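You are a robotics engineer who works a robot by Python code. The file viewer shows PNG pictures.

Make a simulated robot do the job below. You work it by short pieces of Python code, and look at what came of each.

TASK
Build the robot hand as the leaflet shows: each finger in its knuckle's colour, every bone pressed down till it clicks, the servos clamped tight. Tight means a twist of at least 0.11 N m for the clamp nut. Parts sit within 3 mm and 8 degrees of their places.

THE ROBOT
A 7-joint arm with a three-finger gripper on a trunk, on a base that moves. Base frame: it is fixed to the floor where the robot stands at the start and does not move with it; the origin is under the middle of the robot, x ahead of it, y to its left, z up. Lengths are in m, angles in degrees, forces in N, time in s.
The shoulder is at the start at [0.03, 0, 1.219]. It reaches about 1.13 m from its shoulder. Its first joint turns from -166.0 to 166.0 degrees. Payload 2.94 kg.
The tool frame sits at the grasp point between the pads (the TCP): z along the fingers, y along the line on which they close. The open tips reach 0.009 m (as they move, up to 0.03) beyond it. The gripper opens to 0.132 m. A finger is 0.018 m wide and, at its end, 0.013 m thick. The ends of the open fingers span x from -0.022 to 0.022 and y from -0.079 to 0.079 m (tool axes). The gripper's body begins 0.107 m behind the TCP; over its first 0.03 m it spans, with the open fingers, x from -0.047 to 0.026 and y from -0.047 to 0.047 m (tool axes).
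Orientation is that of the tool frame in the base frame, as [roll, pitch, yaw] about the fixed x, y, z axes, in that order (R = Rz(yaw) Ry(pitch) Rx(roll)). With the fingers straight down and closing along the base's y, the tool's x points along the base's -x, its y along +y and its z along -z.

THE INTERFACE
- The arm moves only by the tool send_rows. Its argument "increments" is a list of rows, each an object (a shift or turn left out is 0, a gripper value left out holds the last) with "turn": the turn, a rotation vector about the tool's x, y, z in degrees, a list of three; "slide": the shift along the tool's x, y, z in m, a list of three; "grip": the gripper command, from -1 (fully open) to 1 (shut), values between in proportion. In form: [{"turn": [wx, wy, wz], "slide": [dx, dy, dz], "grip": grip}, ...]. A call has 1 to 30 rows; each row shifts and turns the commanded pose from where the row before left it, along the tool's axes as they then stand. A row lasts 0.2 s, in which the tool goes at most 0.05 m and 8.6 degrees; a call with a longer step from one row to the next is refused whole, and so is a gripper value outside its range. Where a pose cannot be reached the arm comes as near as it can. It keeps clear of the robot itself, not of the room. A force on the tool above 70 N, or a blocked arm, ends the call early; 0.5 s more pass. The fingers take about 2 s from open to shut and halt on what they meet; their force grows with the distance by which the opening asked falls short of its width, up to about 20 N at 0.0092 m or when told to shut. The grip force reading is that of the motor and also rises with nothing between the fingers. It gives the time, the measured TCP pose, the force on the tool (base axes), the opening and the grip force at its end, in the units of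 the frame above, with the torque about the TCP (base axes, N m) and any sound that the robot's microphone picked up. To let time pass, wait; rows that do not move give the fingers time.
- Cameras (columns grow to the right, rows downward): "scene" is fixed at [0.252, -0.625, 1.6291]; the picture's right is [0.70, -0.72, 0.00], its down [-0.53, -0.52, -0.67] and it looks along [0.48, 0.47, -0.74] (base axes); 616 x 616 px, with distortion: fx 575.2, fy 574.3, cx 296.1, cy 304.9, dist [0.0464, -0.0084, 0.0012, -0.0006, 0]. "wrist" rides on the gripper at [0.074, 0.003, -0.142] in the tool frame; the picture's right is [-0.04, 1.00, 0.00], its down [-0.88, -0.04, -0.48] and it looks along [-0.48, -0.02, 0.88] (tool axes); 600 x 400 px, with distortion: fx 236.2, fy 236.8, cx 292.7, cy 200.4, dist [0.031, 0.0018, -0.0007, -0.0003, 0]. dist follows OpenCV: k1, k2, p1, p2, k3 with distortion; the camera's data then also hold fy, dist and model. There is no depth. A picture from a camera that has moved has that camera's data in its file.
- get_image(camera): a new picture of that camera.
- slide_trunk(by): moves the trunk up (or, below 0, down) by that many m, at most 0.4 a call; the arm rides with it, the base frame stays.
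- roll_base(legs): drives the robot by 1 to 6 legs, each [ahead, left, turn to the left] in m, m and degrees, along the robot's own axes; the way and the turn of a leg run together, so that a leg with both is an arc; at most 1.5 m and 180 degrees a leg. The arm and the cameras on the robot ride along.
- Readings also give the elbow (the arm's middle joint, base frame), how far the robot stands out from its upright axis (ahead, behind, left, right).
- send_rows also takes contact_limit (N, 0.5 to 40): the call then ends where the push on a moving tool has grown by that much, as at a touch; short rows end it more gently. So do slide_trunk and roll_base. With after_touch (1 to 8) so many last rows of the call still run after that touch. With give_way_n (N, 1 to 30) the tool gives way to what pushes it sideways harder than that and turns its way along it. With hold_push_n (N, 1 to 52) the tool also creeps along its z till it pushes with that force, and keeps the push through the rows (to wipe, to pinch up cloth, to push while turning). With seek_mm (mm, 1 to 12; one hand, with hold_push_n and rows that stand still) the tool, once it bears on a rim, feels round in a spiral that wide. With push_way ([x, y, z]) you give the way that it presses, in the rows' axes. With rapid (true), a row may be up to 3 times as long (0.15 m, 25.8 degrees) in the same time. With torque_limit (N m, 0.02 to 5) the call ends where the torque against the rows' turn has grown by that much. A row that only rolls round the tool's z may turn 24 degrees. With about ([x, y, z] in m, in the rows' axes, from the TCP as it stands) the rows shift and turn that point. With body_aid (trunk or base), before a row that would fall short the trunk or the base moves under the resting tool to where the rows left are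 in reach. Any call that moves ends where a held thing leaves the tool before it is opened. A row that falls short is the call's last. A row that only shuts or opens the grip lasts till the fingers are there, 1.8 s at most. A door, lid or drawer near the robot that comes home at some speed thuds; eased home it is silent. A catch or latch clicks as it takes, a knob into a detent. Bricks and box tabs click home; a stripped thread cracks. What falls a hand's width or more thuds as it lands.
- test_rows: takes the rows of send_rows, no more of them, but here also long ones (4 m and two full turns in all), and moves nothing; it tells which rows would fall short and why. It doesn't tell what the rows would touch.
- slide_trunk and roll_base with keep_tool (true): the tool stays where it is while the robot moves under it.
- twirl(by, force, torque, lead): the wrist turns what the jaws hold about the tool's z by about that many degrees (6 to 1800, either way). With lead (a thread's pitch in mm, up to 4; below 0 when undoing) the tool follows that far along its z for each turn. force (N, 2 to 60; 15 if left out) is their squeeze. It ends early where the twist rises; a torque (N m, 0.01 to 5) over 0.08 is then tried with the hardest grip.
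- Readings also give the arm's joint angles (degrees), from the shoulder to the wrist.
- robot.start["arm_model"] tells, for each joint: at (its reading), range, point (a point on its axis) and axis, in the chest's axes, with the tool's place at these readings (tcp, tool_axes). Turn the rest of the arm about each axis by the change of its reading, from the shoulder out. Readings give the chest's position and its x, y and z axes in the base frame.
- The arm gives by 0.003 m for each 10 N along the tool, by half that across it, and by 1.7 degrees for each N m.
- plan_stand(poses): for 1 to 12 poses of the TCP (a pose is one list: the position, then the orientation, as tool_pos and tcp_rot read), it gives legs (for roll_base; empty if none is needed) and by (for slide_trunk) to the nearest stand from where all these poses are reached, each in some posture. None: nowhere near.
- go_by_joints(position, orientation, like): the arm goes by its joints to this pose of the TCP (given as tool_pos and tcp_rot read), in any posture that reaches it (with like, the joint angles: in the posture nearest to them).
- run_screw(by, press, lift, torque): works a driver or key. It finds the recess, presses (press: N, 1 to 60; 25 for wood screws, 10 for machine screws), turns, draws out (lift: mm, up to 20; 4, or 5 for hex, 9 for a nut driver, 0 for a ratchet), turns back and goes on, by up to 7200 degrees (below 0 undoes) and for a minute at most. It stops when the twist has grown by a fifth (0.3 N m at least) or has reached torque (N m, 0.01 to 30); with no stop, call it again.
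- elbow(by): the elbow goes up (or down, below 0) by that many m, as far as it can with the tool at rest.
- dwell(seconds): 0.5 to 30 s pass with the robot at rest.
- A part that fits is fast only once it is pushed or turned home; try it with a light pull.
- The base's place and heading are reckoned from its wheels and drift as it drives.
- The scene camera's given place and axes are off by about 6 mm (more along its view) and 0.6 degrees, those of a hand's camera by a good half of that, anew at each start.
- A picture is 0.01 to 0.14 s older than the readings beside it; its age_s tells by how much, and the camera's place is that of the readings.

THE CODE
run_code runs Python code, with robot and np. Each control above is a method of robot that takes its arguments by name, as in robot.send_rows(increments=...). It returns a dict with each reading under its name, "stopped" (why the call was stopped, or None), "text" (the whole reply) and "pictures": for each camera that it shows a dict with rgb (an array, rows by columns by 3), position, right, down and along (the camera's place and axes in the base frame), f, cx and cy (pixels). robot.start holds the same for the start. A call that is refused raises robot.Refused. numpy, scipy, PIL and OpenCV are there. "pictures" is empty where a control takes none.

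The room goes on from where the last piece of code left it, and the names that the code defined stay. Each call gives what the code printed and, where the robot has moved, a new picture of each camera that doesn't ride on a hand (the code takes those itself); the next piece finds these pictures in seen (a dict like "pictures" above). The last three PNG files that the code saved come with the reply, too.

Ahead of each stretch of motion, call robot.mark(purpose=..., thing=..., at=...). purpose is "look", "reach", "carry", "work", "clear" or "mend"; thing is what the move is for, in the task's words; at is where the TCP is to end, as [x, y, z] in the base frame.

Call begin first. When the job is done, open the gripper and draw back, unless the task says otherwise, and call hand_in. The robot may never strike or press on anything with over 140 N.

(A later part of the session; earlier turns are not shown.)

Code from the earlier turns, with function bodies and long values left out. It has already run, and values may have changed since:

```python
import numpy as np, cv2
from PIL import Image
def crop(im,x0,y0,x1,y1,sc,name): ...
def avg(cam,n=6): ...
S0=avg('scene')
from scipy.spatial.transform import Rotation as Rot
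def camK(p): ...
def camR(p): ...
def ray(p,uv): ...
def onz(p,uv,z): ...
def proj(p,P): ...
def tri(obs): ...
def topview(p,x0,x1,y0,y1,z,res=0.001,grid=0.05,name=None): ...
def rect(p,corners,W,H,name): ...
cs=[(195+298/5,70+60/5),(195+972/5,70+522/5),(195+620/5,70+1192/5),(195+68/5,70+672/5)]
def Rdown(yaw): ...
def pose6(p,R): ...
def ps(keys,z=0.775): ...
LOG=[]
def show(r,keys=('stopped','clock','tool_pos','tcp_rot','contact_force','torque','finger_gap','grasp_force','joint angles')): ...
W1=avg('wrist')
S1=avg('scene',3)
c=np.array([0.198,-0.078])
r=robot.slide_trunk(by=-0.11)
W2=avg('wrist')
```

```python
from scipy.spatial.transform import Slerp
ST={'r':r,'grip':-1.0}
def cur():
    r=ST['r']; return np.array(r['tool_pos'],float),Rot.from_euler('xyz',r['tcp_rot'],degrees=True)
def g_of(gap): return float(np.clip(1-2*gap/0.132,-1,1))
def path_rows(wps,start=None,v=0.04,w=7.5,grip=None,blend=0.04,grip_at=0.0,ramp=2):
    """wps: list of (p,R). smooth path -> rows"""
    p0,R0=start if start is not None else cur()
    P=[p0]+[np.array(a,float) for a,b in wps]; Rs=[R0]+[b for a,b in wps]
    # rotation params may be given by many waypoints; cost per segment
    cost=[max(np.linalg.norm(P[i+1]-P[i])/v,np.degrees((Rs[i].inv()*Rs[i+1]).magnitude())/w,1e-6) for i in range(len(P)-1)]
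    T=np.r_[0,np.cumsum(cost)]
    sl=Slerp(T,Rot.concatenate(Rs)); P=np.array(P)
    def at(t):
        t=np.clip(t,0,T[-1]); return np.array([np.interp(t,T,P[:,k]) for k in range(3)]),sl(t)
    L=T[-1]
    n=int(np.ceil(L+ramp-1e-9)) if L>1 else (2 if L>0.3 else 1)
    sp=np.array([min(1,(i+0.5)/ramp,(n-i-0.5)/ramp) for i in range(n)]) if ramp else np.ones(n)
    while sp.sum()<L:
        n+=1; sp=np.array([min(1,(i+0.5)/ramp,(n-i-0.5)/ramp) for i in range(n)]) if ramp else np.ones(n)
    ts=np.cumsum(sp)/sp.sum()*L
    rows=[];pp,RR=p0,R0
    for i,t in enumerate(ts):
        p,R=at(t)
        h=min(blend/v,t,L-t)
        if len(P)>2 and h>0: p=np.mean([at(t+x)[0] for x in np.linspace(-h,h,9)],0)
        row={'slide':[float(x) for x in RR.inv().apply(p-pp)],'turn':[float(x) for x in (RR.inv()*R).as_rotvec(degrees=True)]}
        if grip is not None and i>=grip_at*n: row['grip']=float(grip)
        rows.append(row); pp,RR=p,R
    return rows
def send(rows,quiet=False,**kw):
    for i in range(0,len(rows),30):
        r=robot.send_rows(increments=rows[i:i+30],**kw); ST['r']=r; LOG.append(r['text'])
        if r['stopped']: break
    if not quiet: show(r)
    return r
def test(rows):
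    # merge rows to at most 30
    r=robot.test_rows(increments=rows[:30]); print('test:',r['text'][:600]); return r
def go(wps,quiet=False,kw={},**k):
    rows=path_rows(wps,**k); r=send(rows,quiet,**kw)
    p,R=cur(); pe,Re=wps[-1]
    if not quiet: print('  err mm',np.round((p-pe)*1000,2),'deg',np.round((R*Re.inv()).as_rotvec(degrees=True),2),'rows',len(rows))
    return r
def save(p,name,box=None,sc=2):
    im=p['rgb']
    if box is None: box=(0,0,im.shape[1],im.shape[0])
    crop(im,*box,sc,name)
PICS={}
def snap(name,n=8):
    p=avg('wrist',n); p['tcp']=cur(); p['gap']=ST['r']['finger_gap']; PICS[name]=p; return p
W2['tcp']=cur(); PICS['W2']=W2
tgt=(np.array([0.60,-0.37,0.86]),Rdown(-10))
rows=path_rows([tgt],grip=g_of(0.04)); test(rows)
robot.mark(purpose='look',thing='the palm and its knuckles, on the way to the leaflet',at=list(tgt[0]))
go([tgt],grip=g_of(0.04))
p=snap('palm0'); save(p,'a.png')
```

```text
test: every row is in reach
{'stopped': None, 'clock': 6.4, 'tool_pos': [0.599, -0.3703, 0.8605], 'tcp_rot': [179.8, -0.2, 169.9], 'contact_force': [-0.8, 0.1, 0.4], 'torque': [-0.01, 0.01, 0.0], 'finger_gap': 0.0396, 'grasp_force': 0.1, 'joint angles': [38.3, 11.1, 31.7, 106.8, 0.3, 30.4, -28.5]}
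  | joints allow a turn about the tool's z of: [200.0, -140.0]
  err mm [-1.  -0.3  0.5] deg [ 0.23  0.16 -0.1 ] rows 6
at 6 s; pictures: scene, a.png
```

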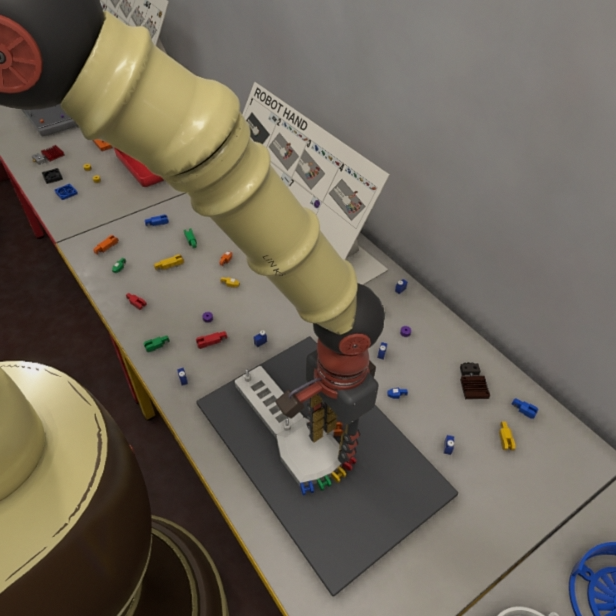

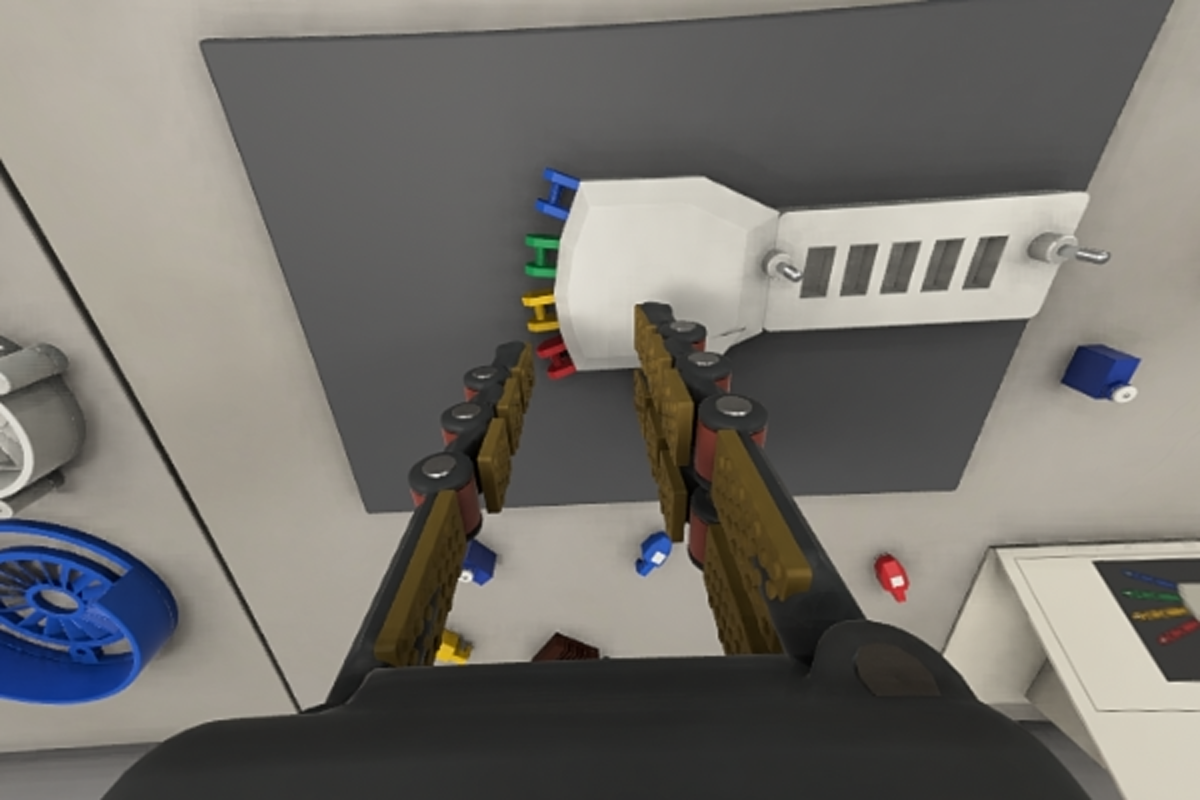

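```python
save(p,'a.png',(230,70,370,210),8)
save(p,'b.png',(370,80,580,210),6)
# leaflet plane via PnP with A3-like size
K,D=camK(S0)
bl,br=onz(S0,[cs[3],cs[2]],0.76)
wd=np.linalg.norm(bl-br);ex=(br-bl)/wd
print(wd,ex)
for c0,b in ((cs[0],bl),(cs[1],br)):
    d=ray(S0,c0);o=S0['position'];t=np.dot(b-o,ex)/np.dot(d,ex);P=o+d*t;print(P,np.linalg.norm(P-b))
```

```text
0.4232641950429876 [-0.1487 -0.9889  0.    ]
[1.0538 0.2758 1.0201] 0.30126773408405666
[ 0.9912 -0.1428  1.018 ] 0.29964522771783075
at 6 s; pictures: a.png, b.png
```

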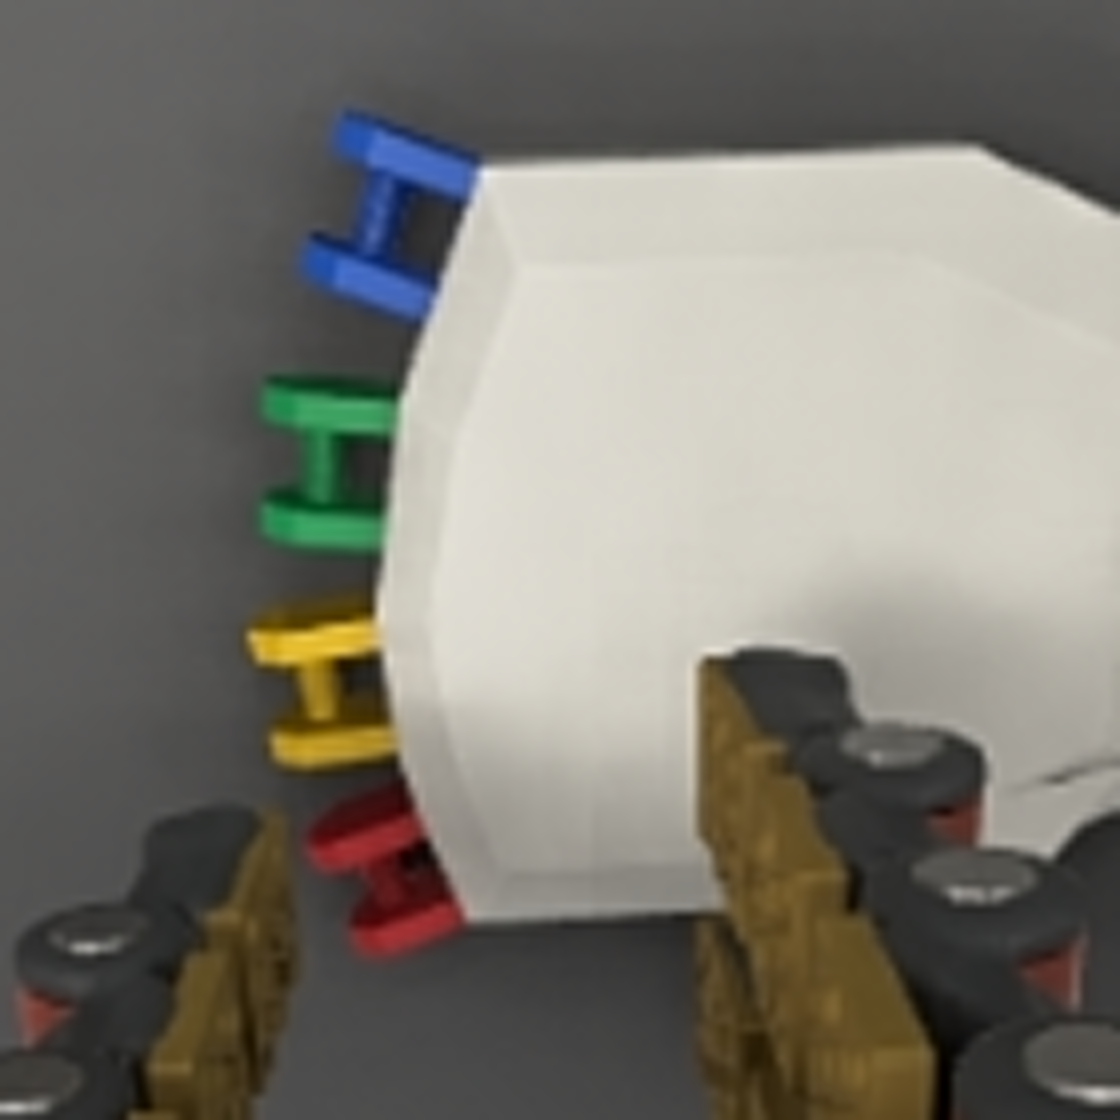

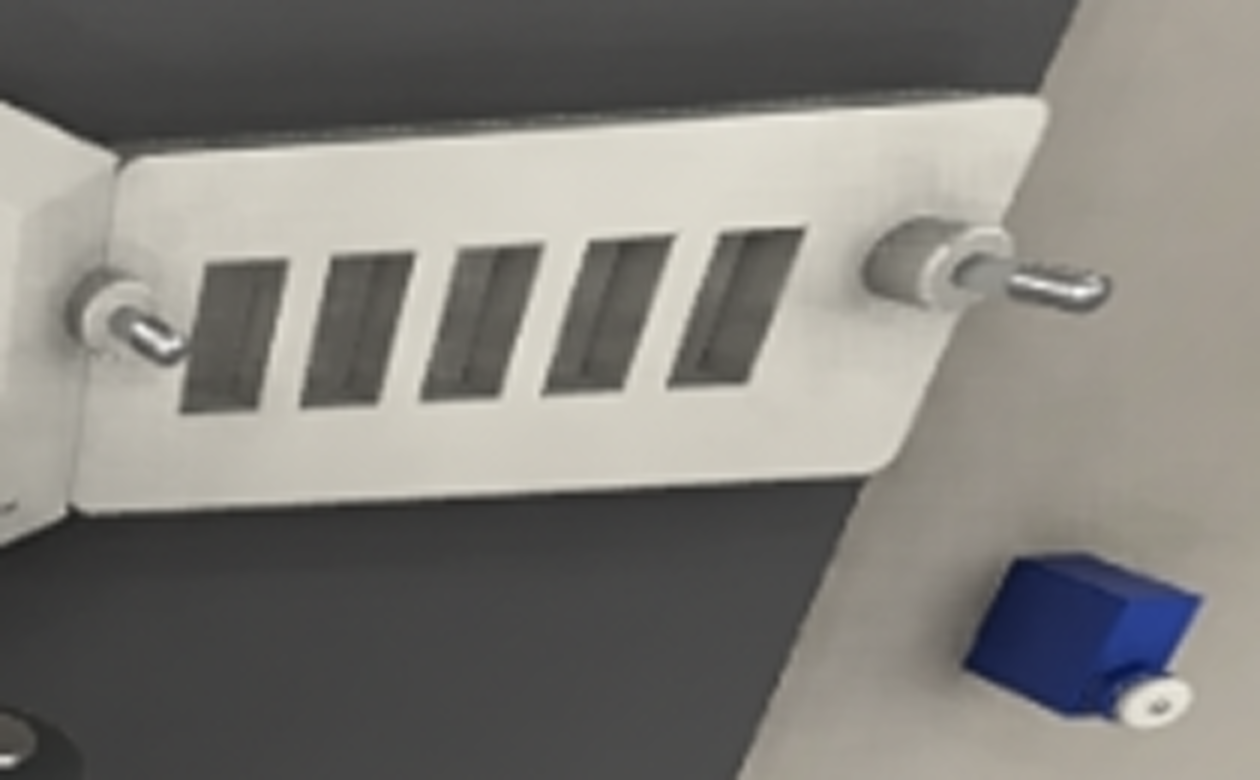

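```python
TL=np.array([1.0538,0.2758,1.0201]); eu=(TL-bl); eu-=ex*np.dot(eu,ex); eu/=np.linalg.norm(eu); nl=np.cross(ex,eu); print(nl)
# camera mount in tool frame
def mount(p):
    t,R=p['tcp']; return R.inv().apply(p['position']-t), camR(p)@R.as_matrix()
for k in PICS: print(mount(PICS[k]))
CM_t,CM_R=mount(PICS['palm0'])
def simcam(t,R):
    q={k:PICS['palm0'][k] for k in ('f','fy','cx','cy','dist')}
    q['position']=t+R.apply(CM_t); M=CM_R@R.as_matrix().T
    q['right'],q['down'],q['along']=M; return q
def preview(t,R,name,z=0.76):
    q=simcam(t,R); u,v=np.meshgrid(np.arange(600),np.arange(400))
    d=ray(q,np.stack([u,v],-1).reshape(-1,2)); o=q['position']
    tt=np.dot(bl-o,nl)/(d@nl); P=o+d*tt[:,None]
    a=(P-bl)@ex;b=(P-bl)@eu; ins=(a>0)&(a<0.42)&(b>0)&(b<0.3)&(tt>0)
    P2=o+d*((z-o[2])/d[:,2])[:,None]; P[~ins]=P2[~ins]
    uv=proj(S0,P).reshape(400,600,2).astype(np.float32)
    im=cv2.remap(S0['rgb'],uv[...,0],uv[...,1],cv2.INTER_LINEAR)
    m=np.zeros((400,600),np.uint8)
    for poly in ([(50,400),(165,350),(205,240),(250,172),(267,172),(228,333),(392,328),(318,185),(318,152),(335,150),(382,205),(435,312),(545,400)],):
        cv2.fillPoly(m,[np.array(poly)],1)
    im[m>0]=im[m>0]//4
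    Image.fromarray(im).resize((1200,800)).save(name)
def Rtilt(yaw,pitch): return Rot.from_euler('z',yaw,degrees=True)*Rot.from_euler('y',-pitch,degrees=True)*Rdown(0)
Rl=Rtilt(-8.5,50); print(Rl.as_matrix())
tl=bl+ex*0.19+eu*0.175+nl*0.07
print(tl,simcam(tl,Rl)['position'])
preview(tl,Rl,'a.png')
rows=path_rows([(np.array([0.70,-0.05,0.92]),Rtilt(-9,28)),(tl,Rl)],blend=0.1); test(rows); print(len(rows))
```

```text
[-0.8538  0.1284  0.5045]
(array([ 0.0727,  0.0018, -0.1409]), array([[-0.0416,  0.9991, -0.0016],
       [-0.8785, -0.0373, -0.4762],
       [-0.4759, -0.0184,  0.8793]]))
(array([ 0.0739,  0.0027, -0.1406]), array([[-0.0407,  0.9992,  0.0005],
       [-0.8791, -0.0356, -0.4753],
       [-0.4749, -0.0198,  0.8798]]))
[[-0.6357  0.1478  0.7576]
 [ 0.095   0.989  -0.1132]
 [-0.766   0.     -0.6428]]
[0.9028 0.1064 0.9464] [0.7497 0.1321 0.9802]
test: every row is in reach
17
at 6 s; pictures: scene, a.png
```

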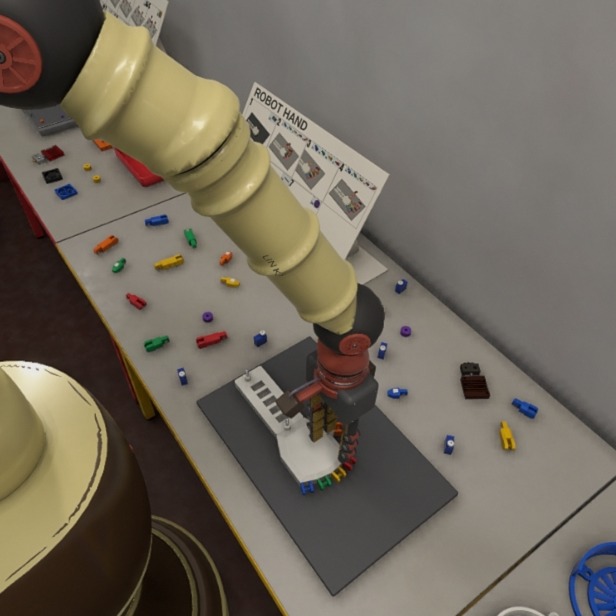

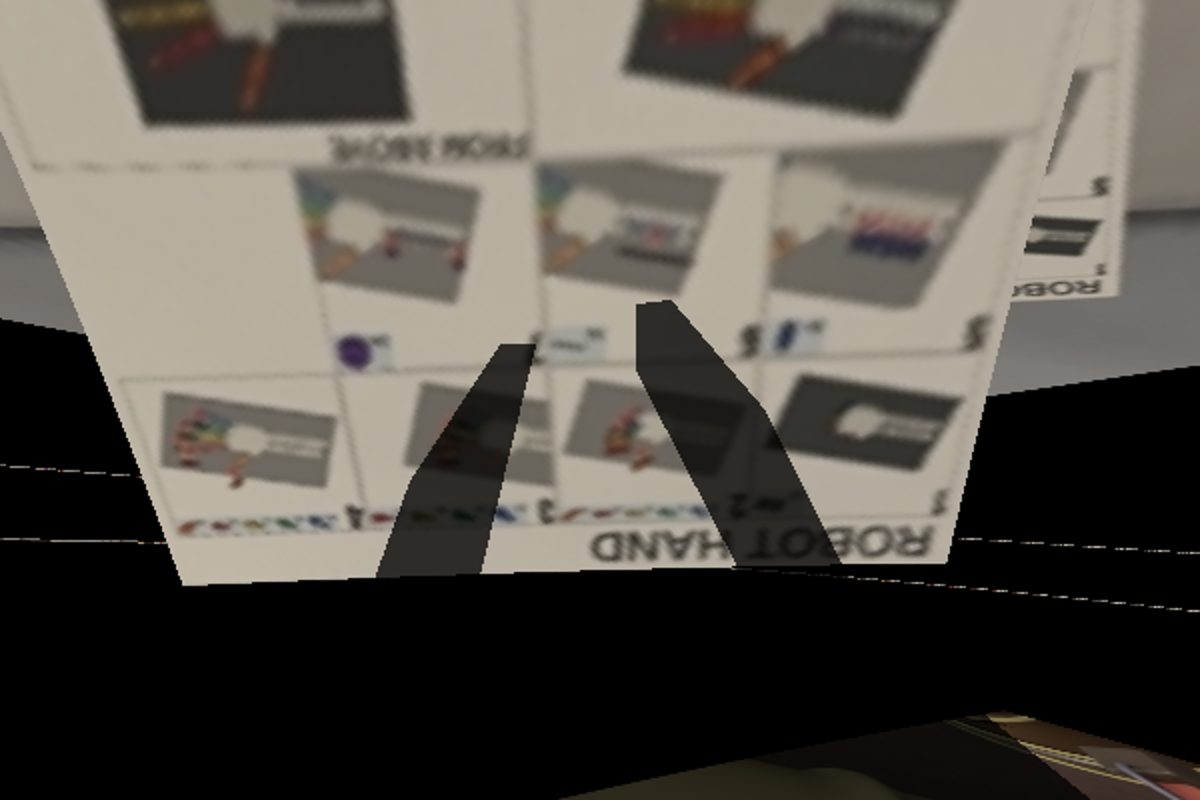

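```python
Rl=Rtilt(-8.5,38)
tl=bl+ex*0.19+eu*0.15+nl*0.07
print(tl,simcam(tl,Rl)['position'])
wps=[(np.array([0.70,-0.06,0.92]),Rtilt(-9,22)),(tl,Rl)]
rows=path_rows(wps,blend=0.1); test(rows)
robot.mark(purpose='look',thing='the leaflet',at=list(tl))
go(wps,blend=0.1)
p=snap('leaf0',12)
Image.fromarray(p['rgb'][::-1,::-1]).resize((1500,1000),Image.LANCZOS).save('a.png')
```

```text
[0.8903 0.1083 0.9248] [0.7475 0.1324 0.9901]
test: every row is in reach
{'stopped': None, 'clock': 10.9, 'tool_pos': [0.889, 0.1109, 0.9236], 'tcp_rot': [-179.5, 38.2, 172.2], 'contact_force': [-0.5, 0.5, 0.3], 'torque': [0.01, -0.01, 0.02], 'finger_gap': 0.0396, 'grasp_force': 0.1, 'joint angles': [-23.1, -3.6, 69.0, 67.8, -57.1, 22.8, 80.3]}
  | joints allow a turn about the tool's z of: [110.0, -290.0]
  err mm [-1.34  2.62 -1.23] deg [-0.42 -0.14  0.39] rows 17
at 11 s; pictures: scene, a.png
```

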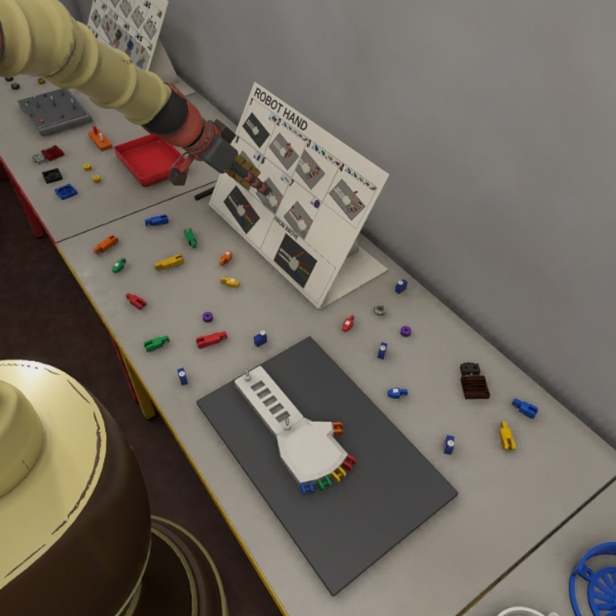

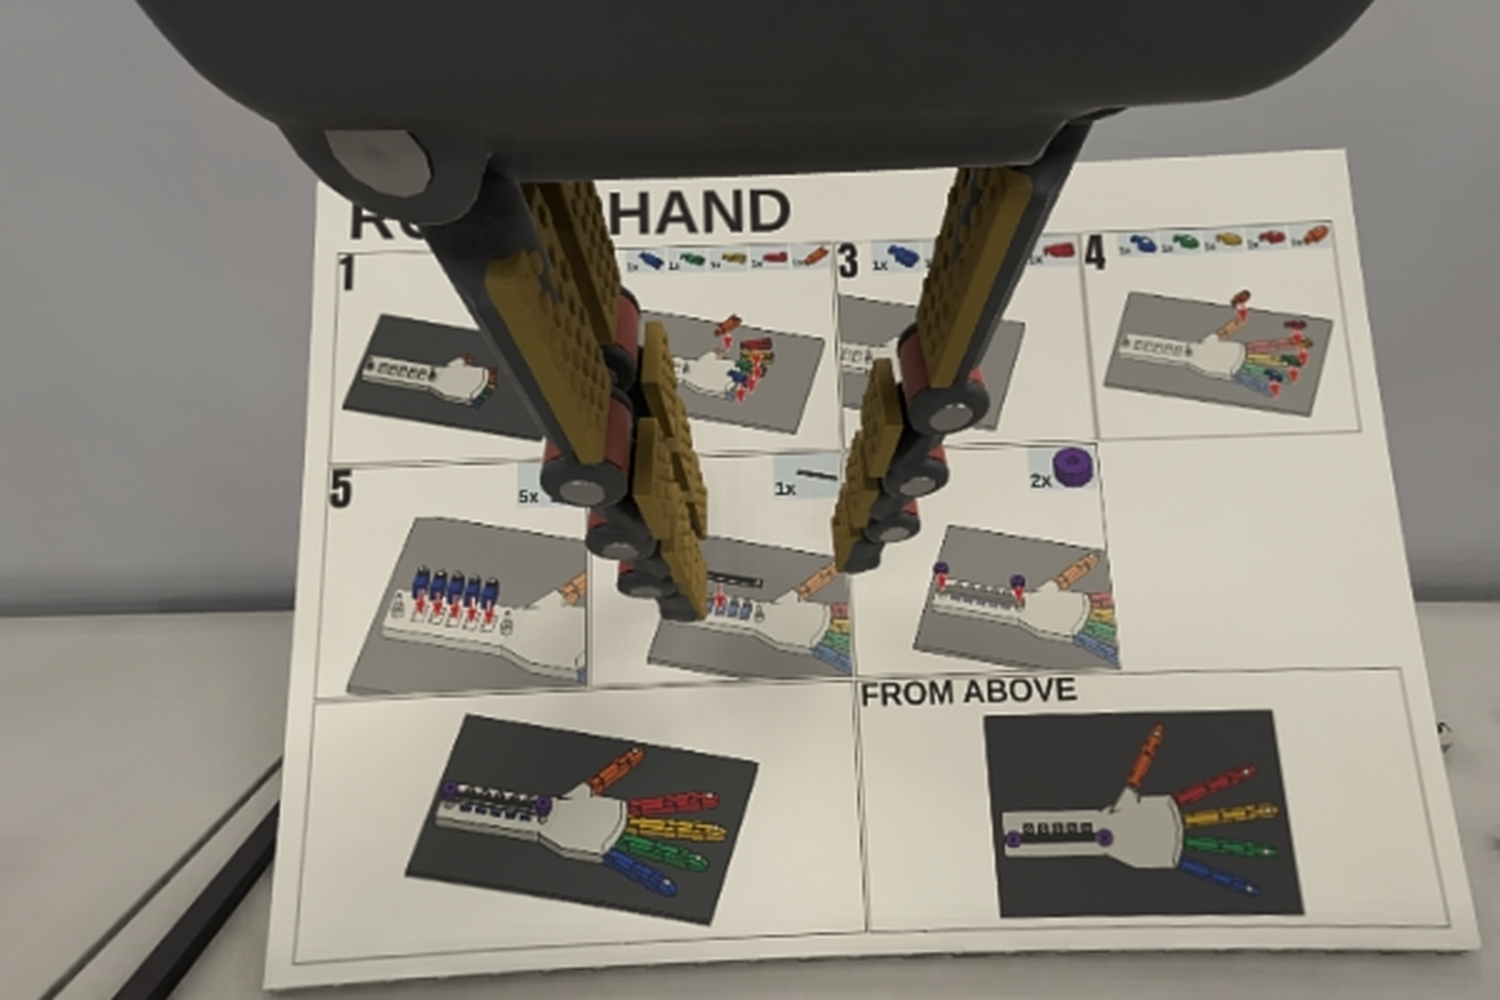

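```python
p=snap('leaf0',24)
f=p['rgb'][::-1,::-1].copy()
crop(f,140,200,330,290,7,'a.png')
crop(f,385,280,530,372,9,'b.png')
crop(f,160,280,310,375,9,'c.png')
print(mount(p))
```

```text
(array([ 0.0739,  0.0023, -0.1411]), array([[-0.0439,  0.999 , -0.0001],
       [-0.8784, -0.0386, -0.4764],
       [-0.4759, -0.0209,  0.8793]]))
at 11 s; pictures: a.png, b.png, c.png
```

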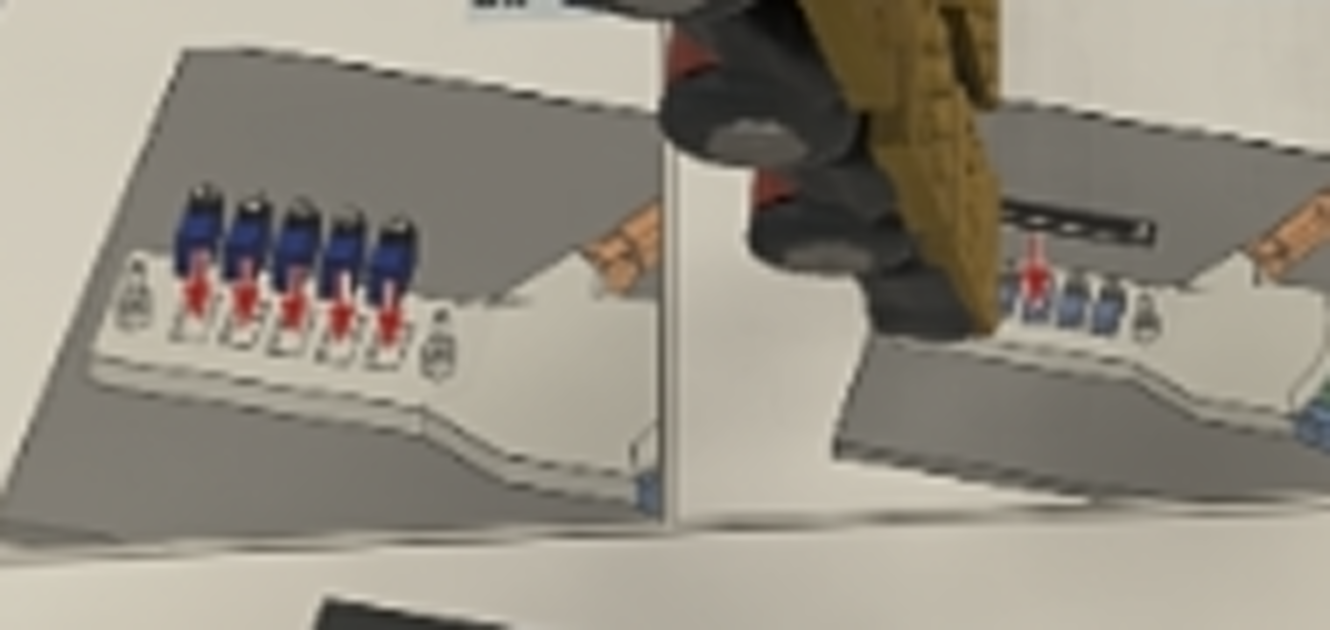

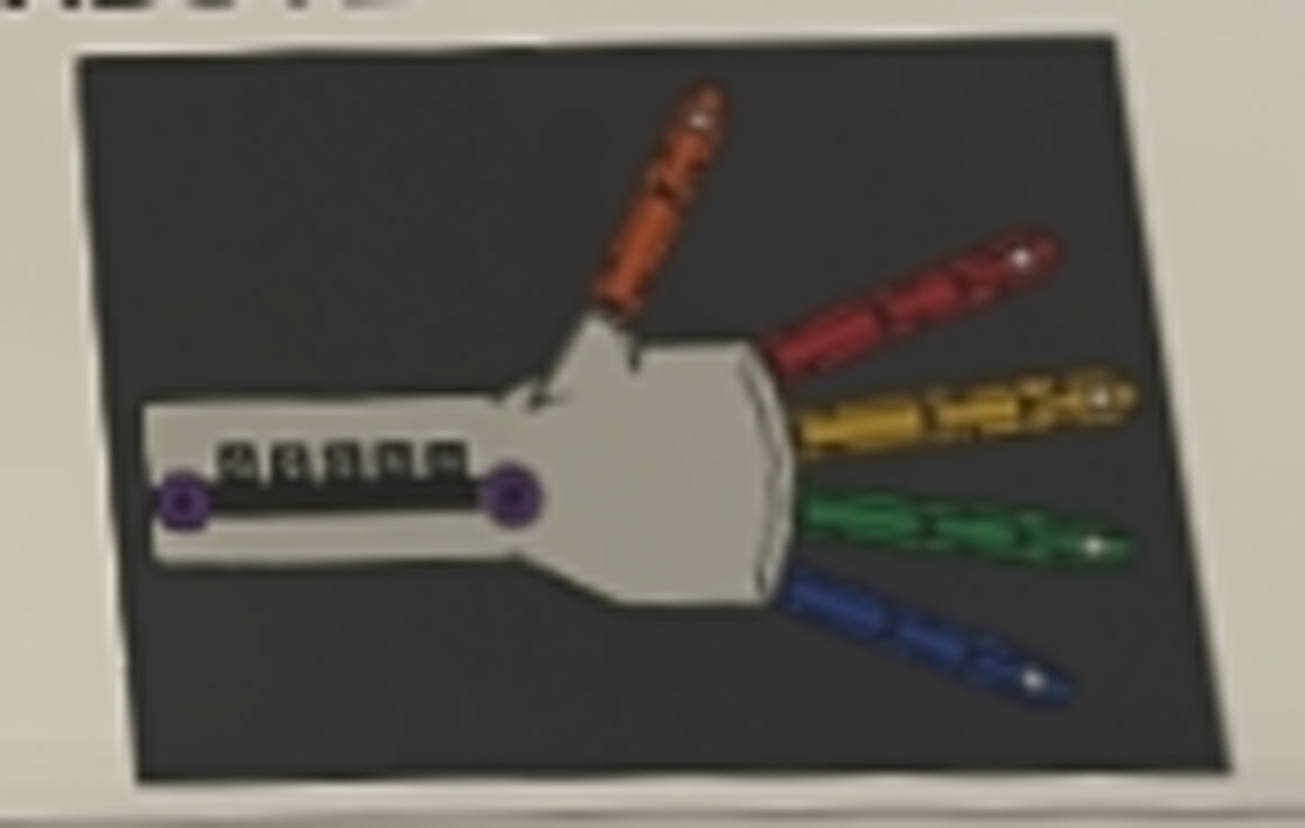

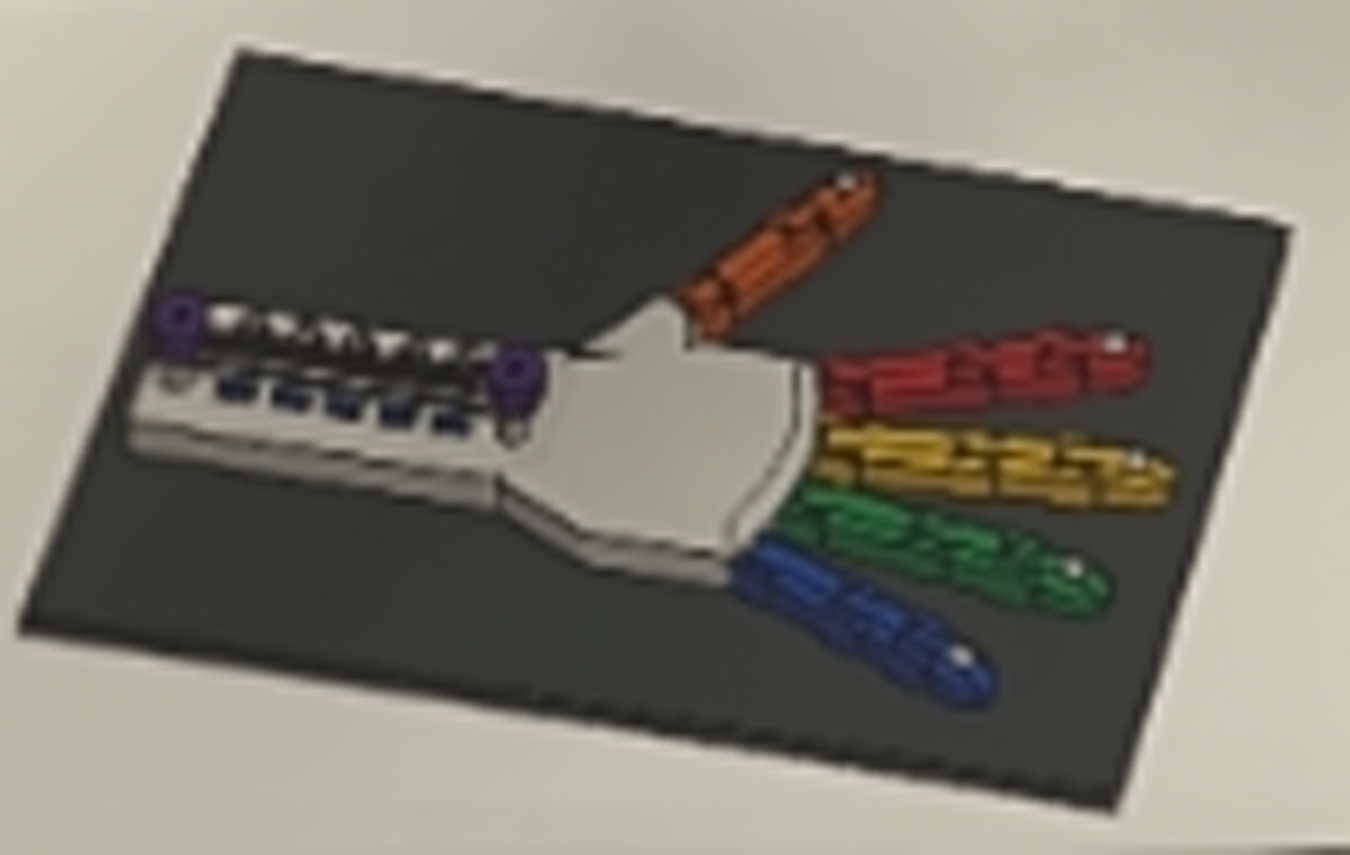

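```python
S3=avg('scene',8)
topview(S3,0.5,0.86,-0.1,0.4,0.77,0.0004,0.05,'a.png')
topview(S3,0.72,1.04,-0.6,-0.15,0.77,0.0004,0.05,'b.png')
crop(f,240,88,550,180,5,'c.png')
```

```text
at 11 s; pictures: a.png, b.png, c.png
```

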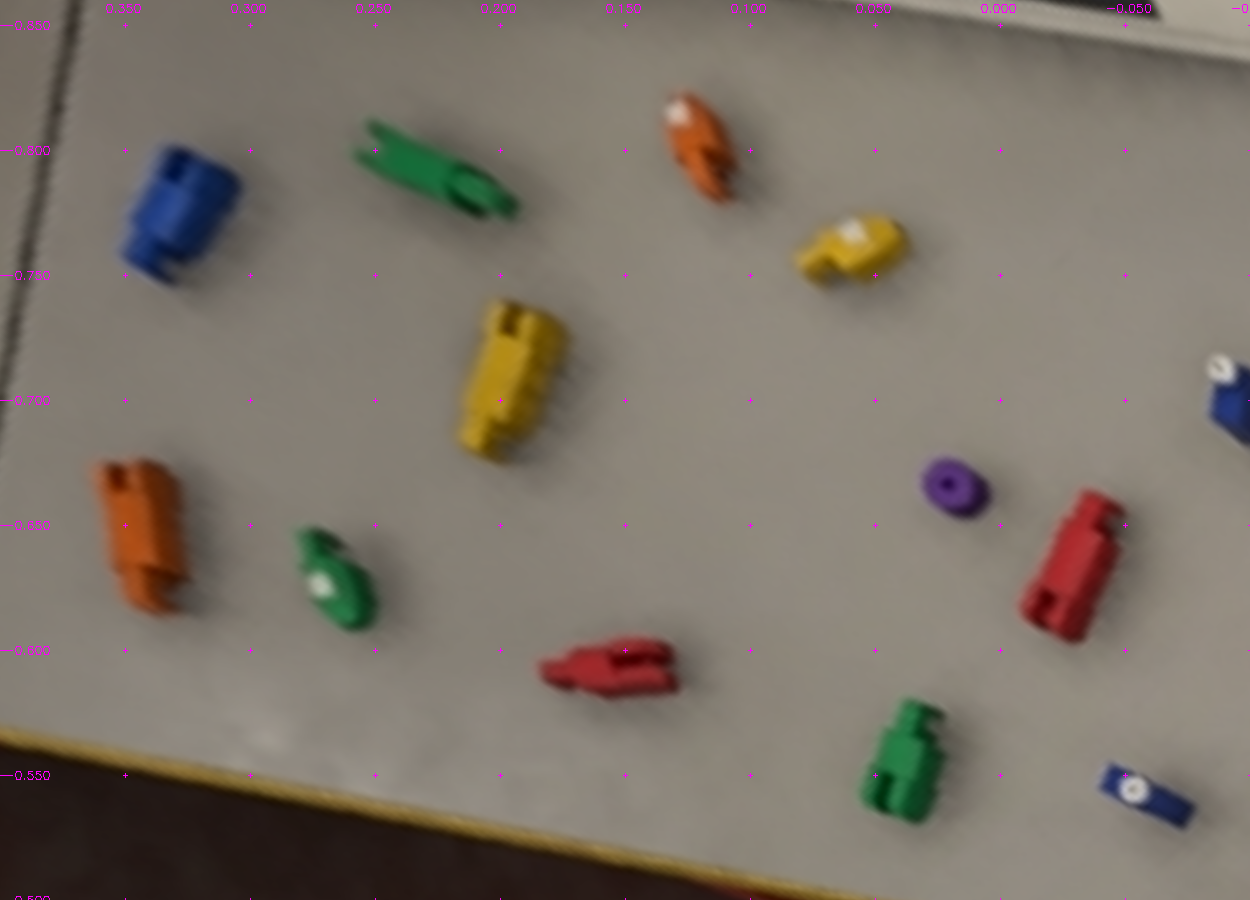

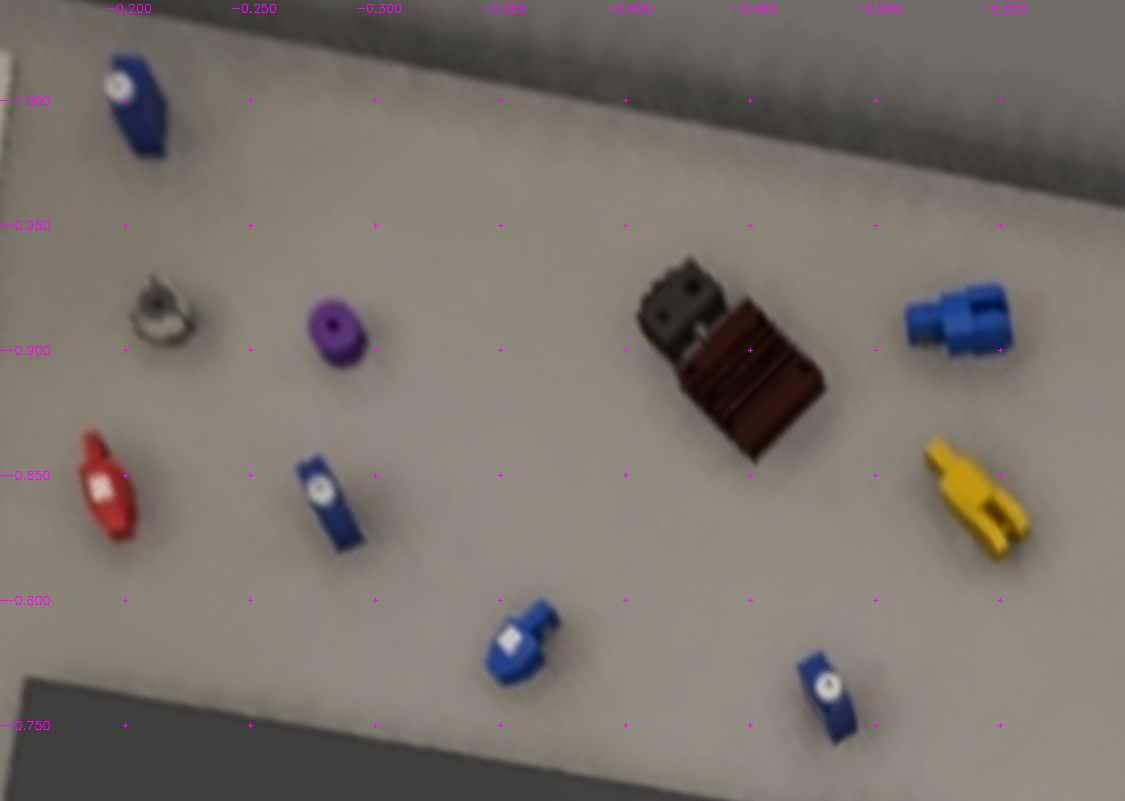

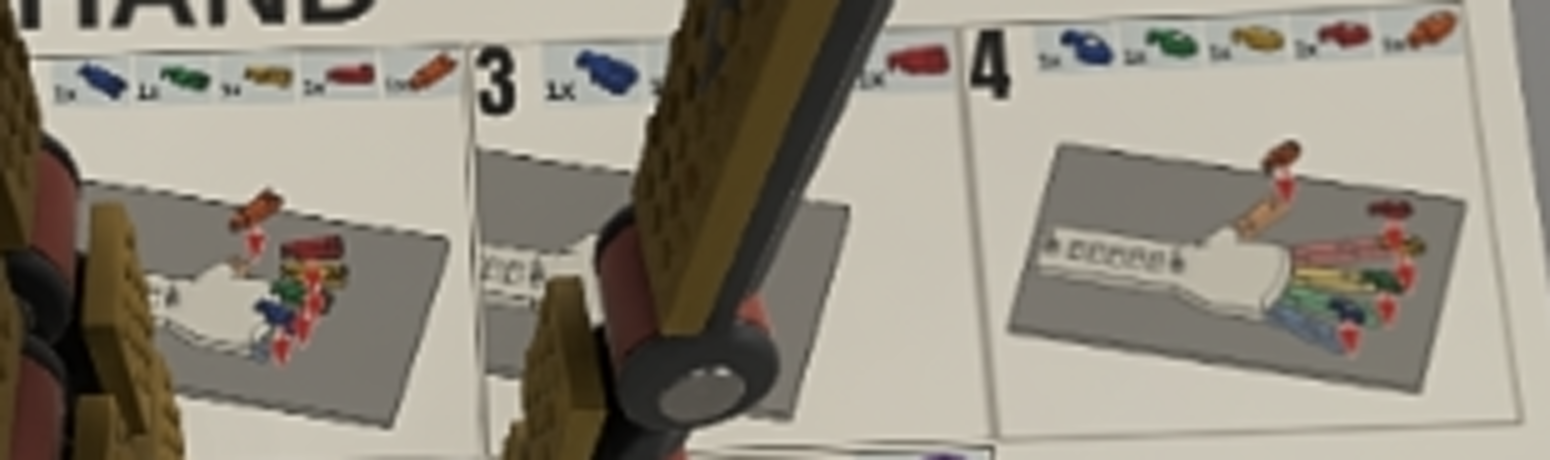

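```python
tgt=(np.array([0.775,0.329,0.86]),Rdown(-23))
wps=[(np.array([0.80,0.20,0.915]),Rtilt(-14,20)),tgt]
test(path_rows(wps,blend=0.08))
robot.mark(purpose='reach',thing='blue first bone',at=[0.775,0.329,0.795])
go(wps,blend=0.08)
p=snap('bp_h'); save(p,'a.png'); save(p,'b.png',(230,90,370,210),8); print(mount(p))
```

```text
test: every row is in reach
{'stopped': None, 'clock': 13.1, 'tool_pos': [0.7746, 0.3301, 0.862], 'tcp_rot': [180.0, 0.1, 156.9], 'contact_force': [0.0, -0.2, -0.7], 'torque': [-0.03, -0.03, -0.02], 'finger_gap': 0.0396, 'grasp_force': 0.1, 'joint angles': [-36.6, 26.3, 42.7, 58.5, 0.0, 52.1, 59.7]}
  | joints allow a turn about the tool's z of: [110.0, -230.0]
  err mm [-0.4  1.1  2. ] deg [-0.04 -0.09 -0.1 ] rows 9
(array([ 0.0719,  0.0032, -0.1409]), array([[-0.042 ,  0.9991, -0.0005],
       [-0.8787, -0.0372, -0.4759],
       [-0.4755, -0.0195,  0.8795]]))
at 13 s; pictures: scene, a.png, b.png
```

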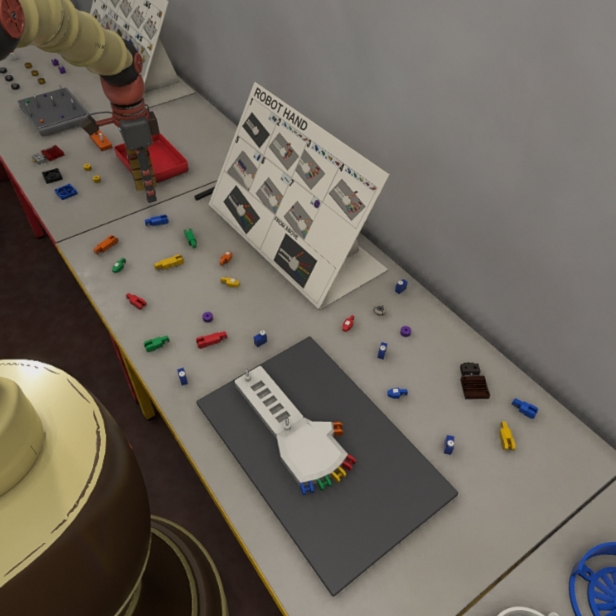

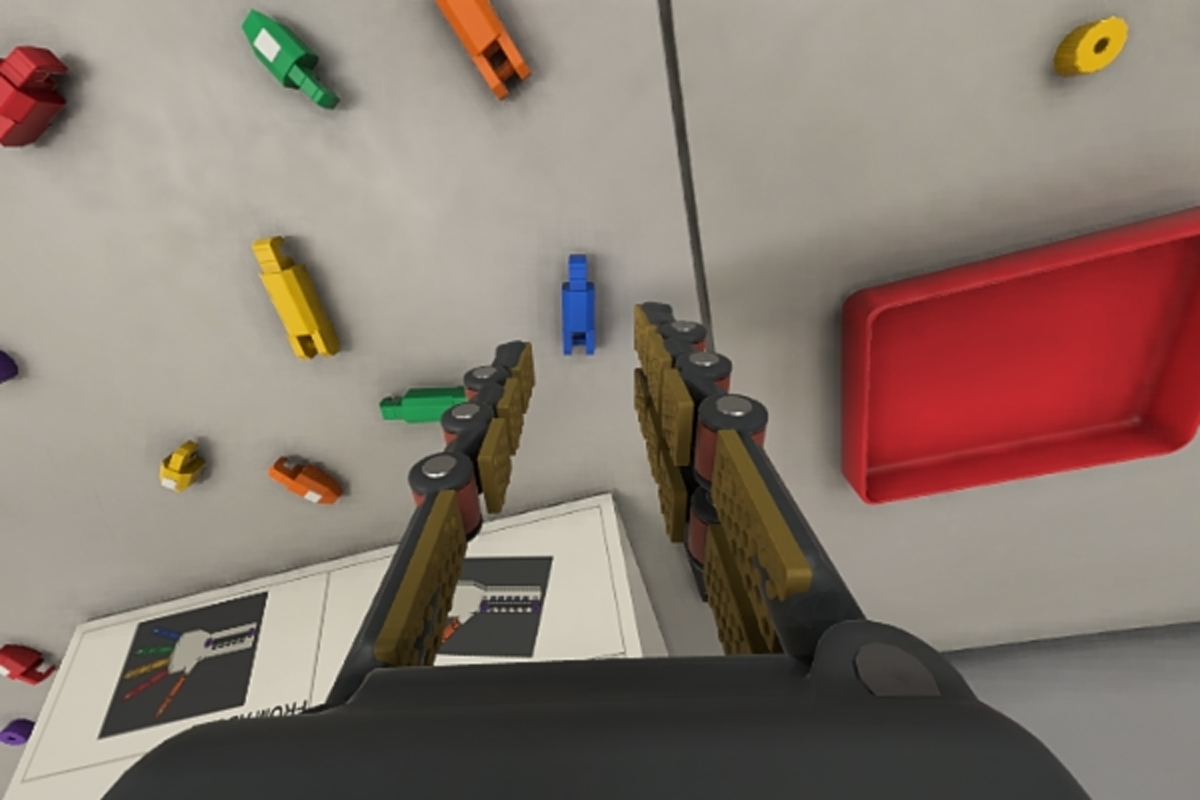

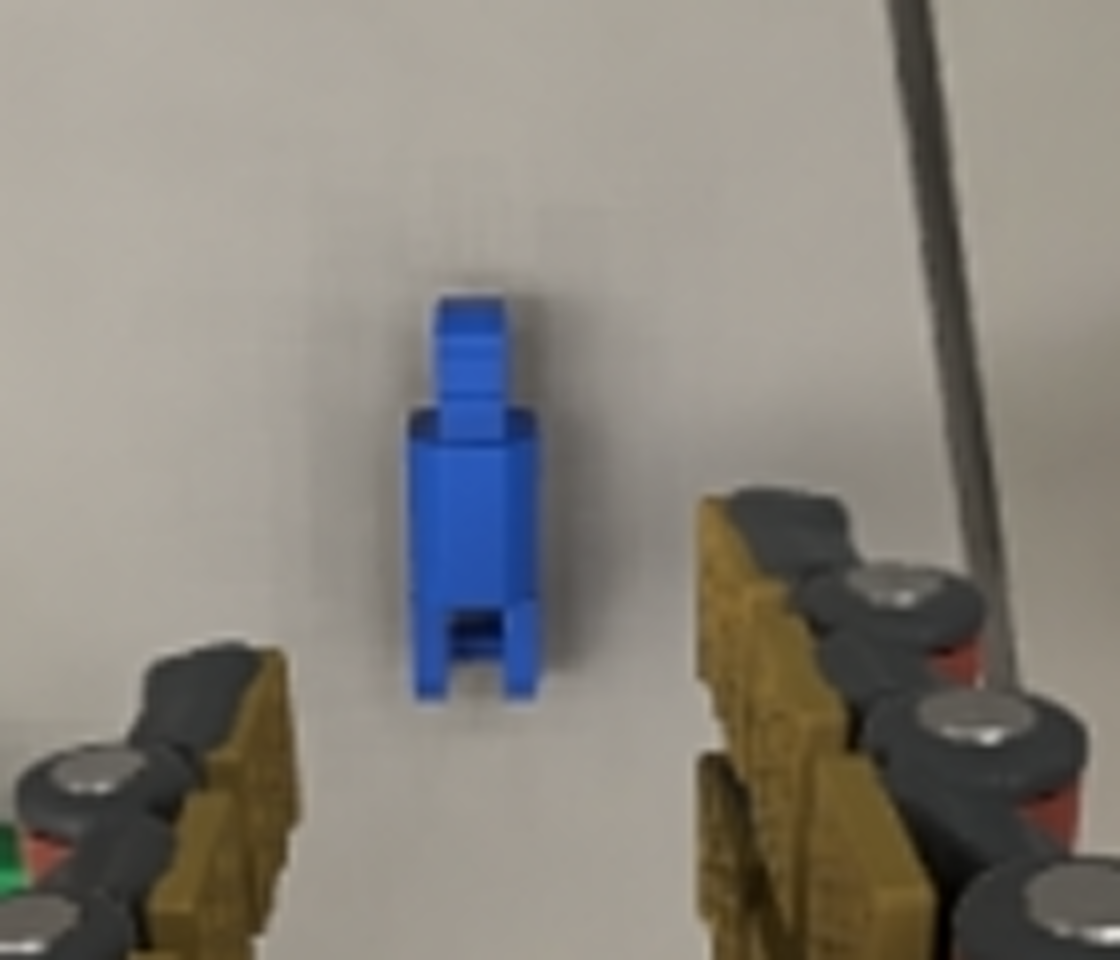

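```python
ms=[mount(PICS[k]) for k in PICS]
CM_t=np.array([0.0735,0.0027,-0.1415]); CM_R=Rot.from_matrix([m[1] for m in ms]).mean().as_matrix()
print(np.mean([m[0] for m in ms],0),CM_R)
TC={k:p[k] for k in ('f','fy','cx','cy','dist')}; TC['position']=CM_t; TC['right'],TC['down'],TC['along']=CM_R
def uc(X,Y,x0,y0,sc): return ((X+0.5)/sc-0.5+x0,(Y+0.5)/sc-0.5+y0)
def onplane(p,uv,n,d0):
    d=ray(p,uv);o=np.array(p['position']);n=np.array(n,float);return o+d*(d0-o@n)/(d@n)
for (X,Y),x in (((700,500),0.022),((285,652),0.009),((700,757),-0.004),((300,810),-0.009),((700,675),0.004),((700,910),-0.022)):
    print(onplane(TC,uc(X,Y,230,90,8),(1,0,0),x))
save(p,'a.png',(225,135,385,275),8)
topview(p,0.73,0.82,0.28,0.38,0.775,0.0001,0.01,'b.png');
save(p,'c.png',(0,0,280,190),5)
```

```text
[ 0.0731  0.0025 -0.1409] [[-0.042   0.9991 -0.0004]
 [-0.8787 -0.0372 -0.4759]
 [-0.4755 -0.0196  0.8795]]
[0.022  0.0182 0.0256]
[ 0.009  -0.0207  0.0257]
[-0.004   0.0186  0.0269]
[-0.009  -0.0213  0.0288]
[0.004  0.0186 0.0283]
[-0.022   0.0188  0.0285]
at 13 s; pictures: a.png, b.png, c.png
```

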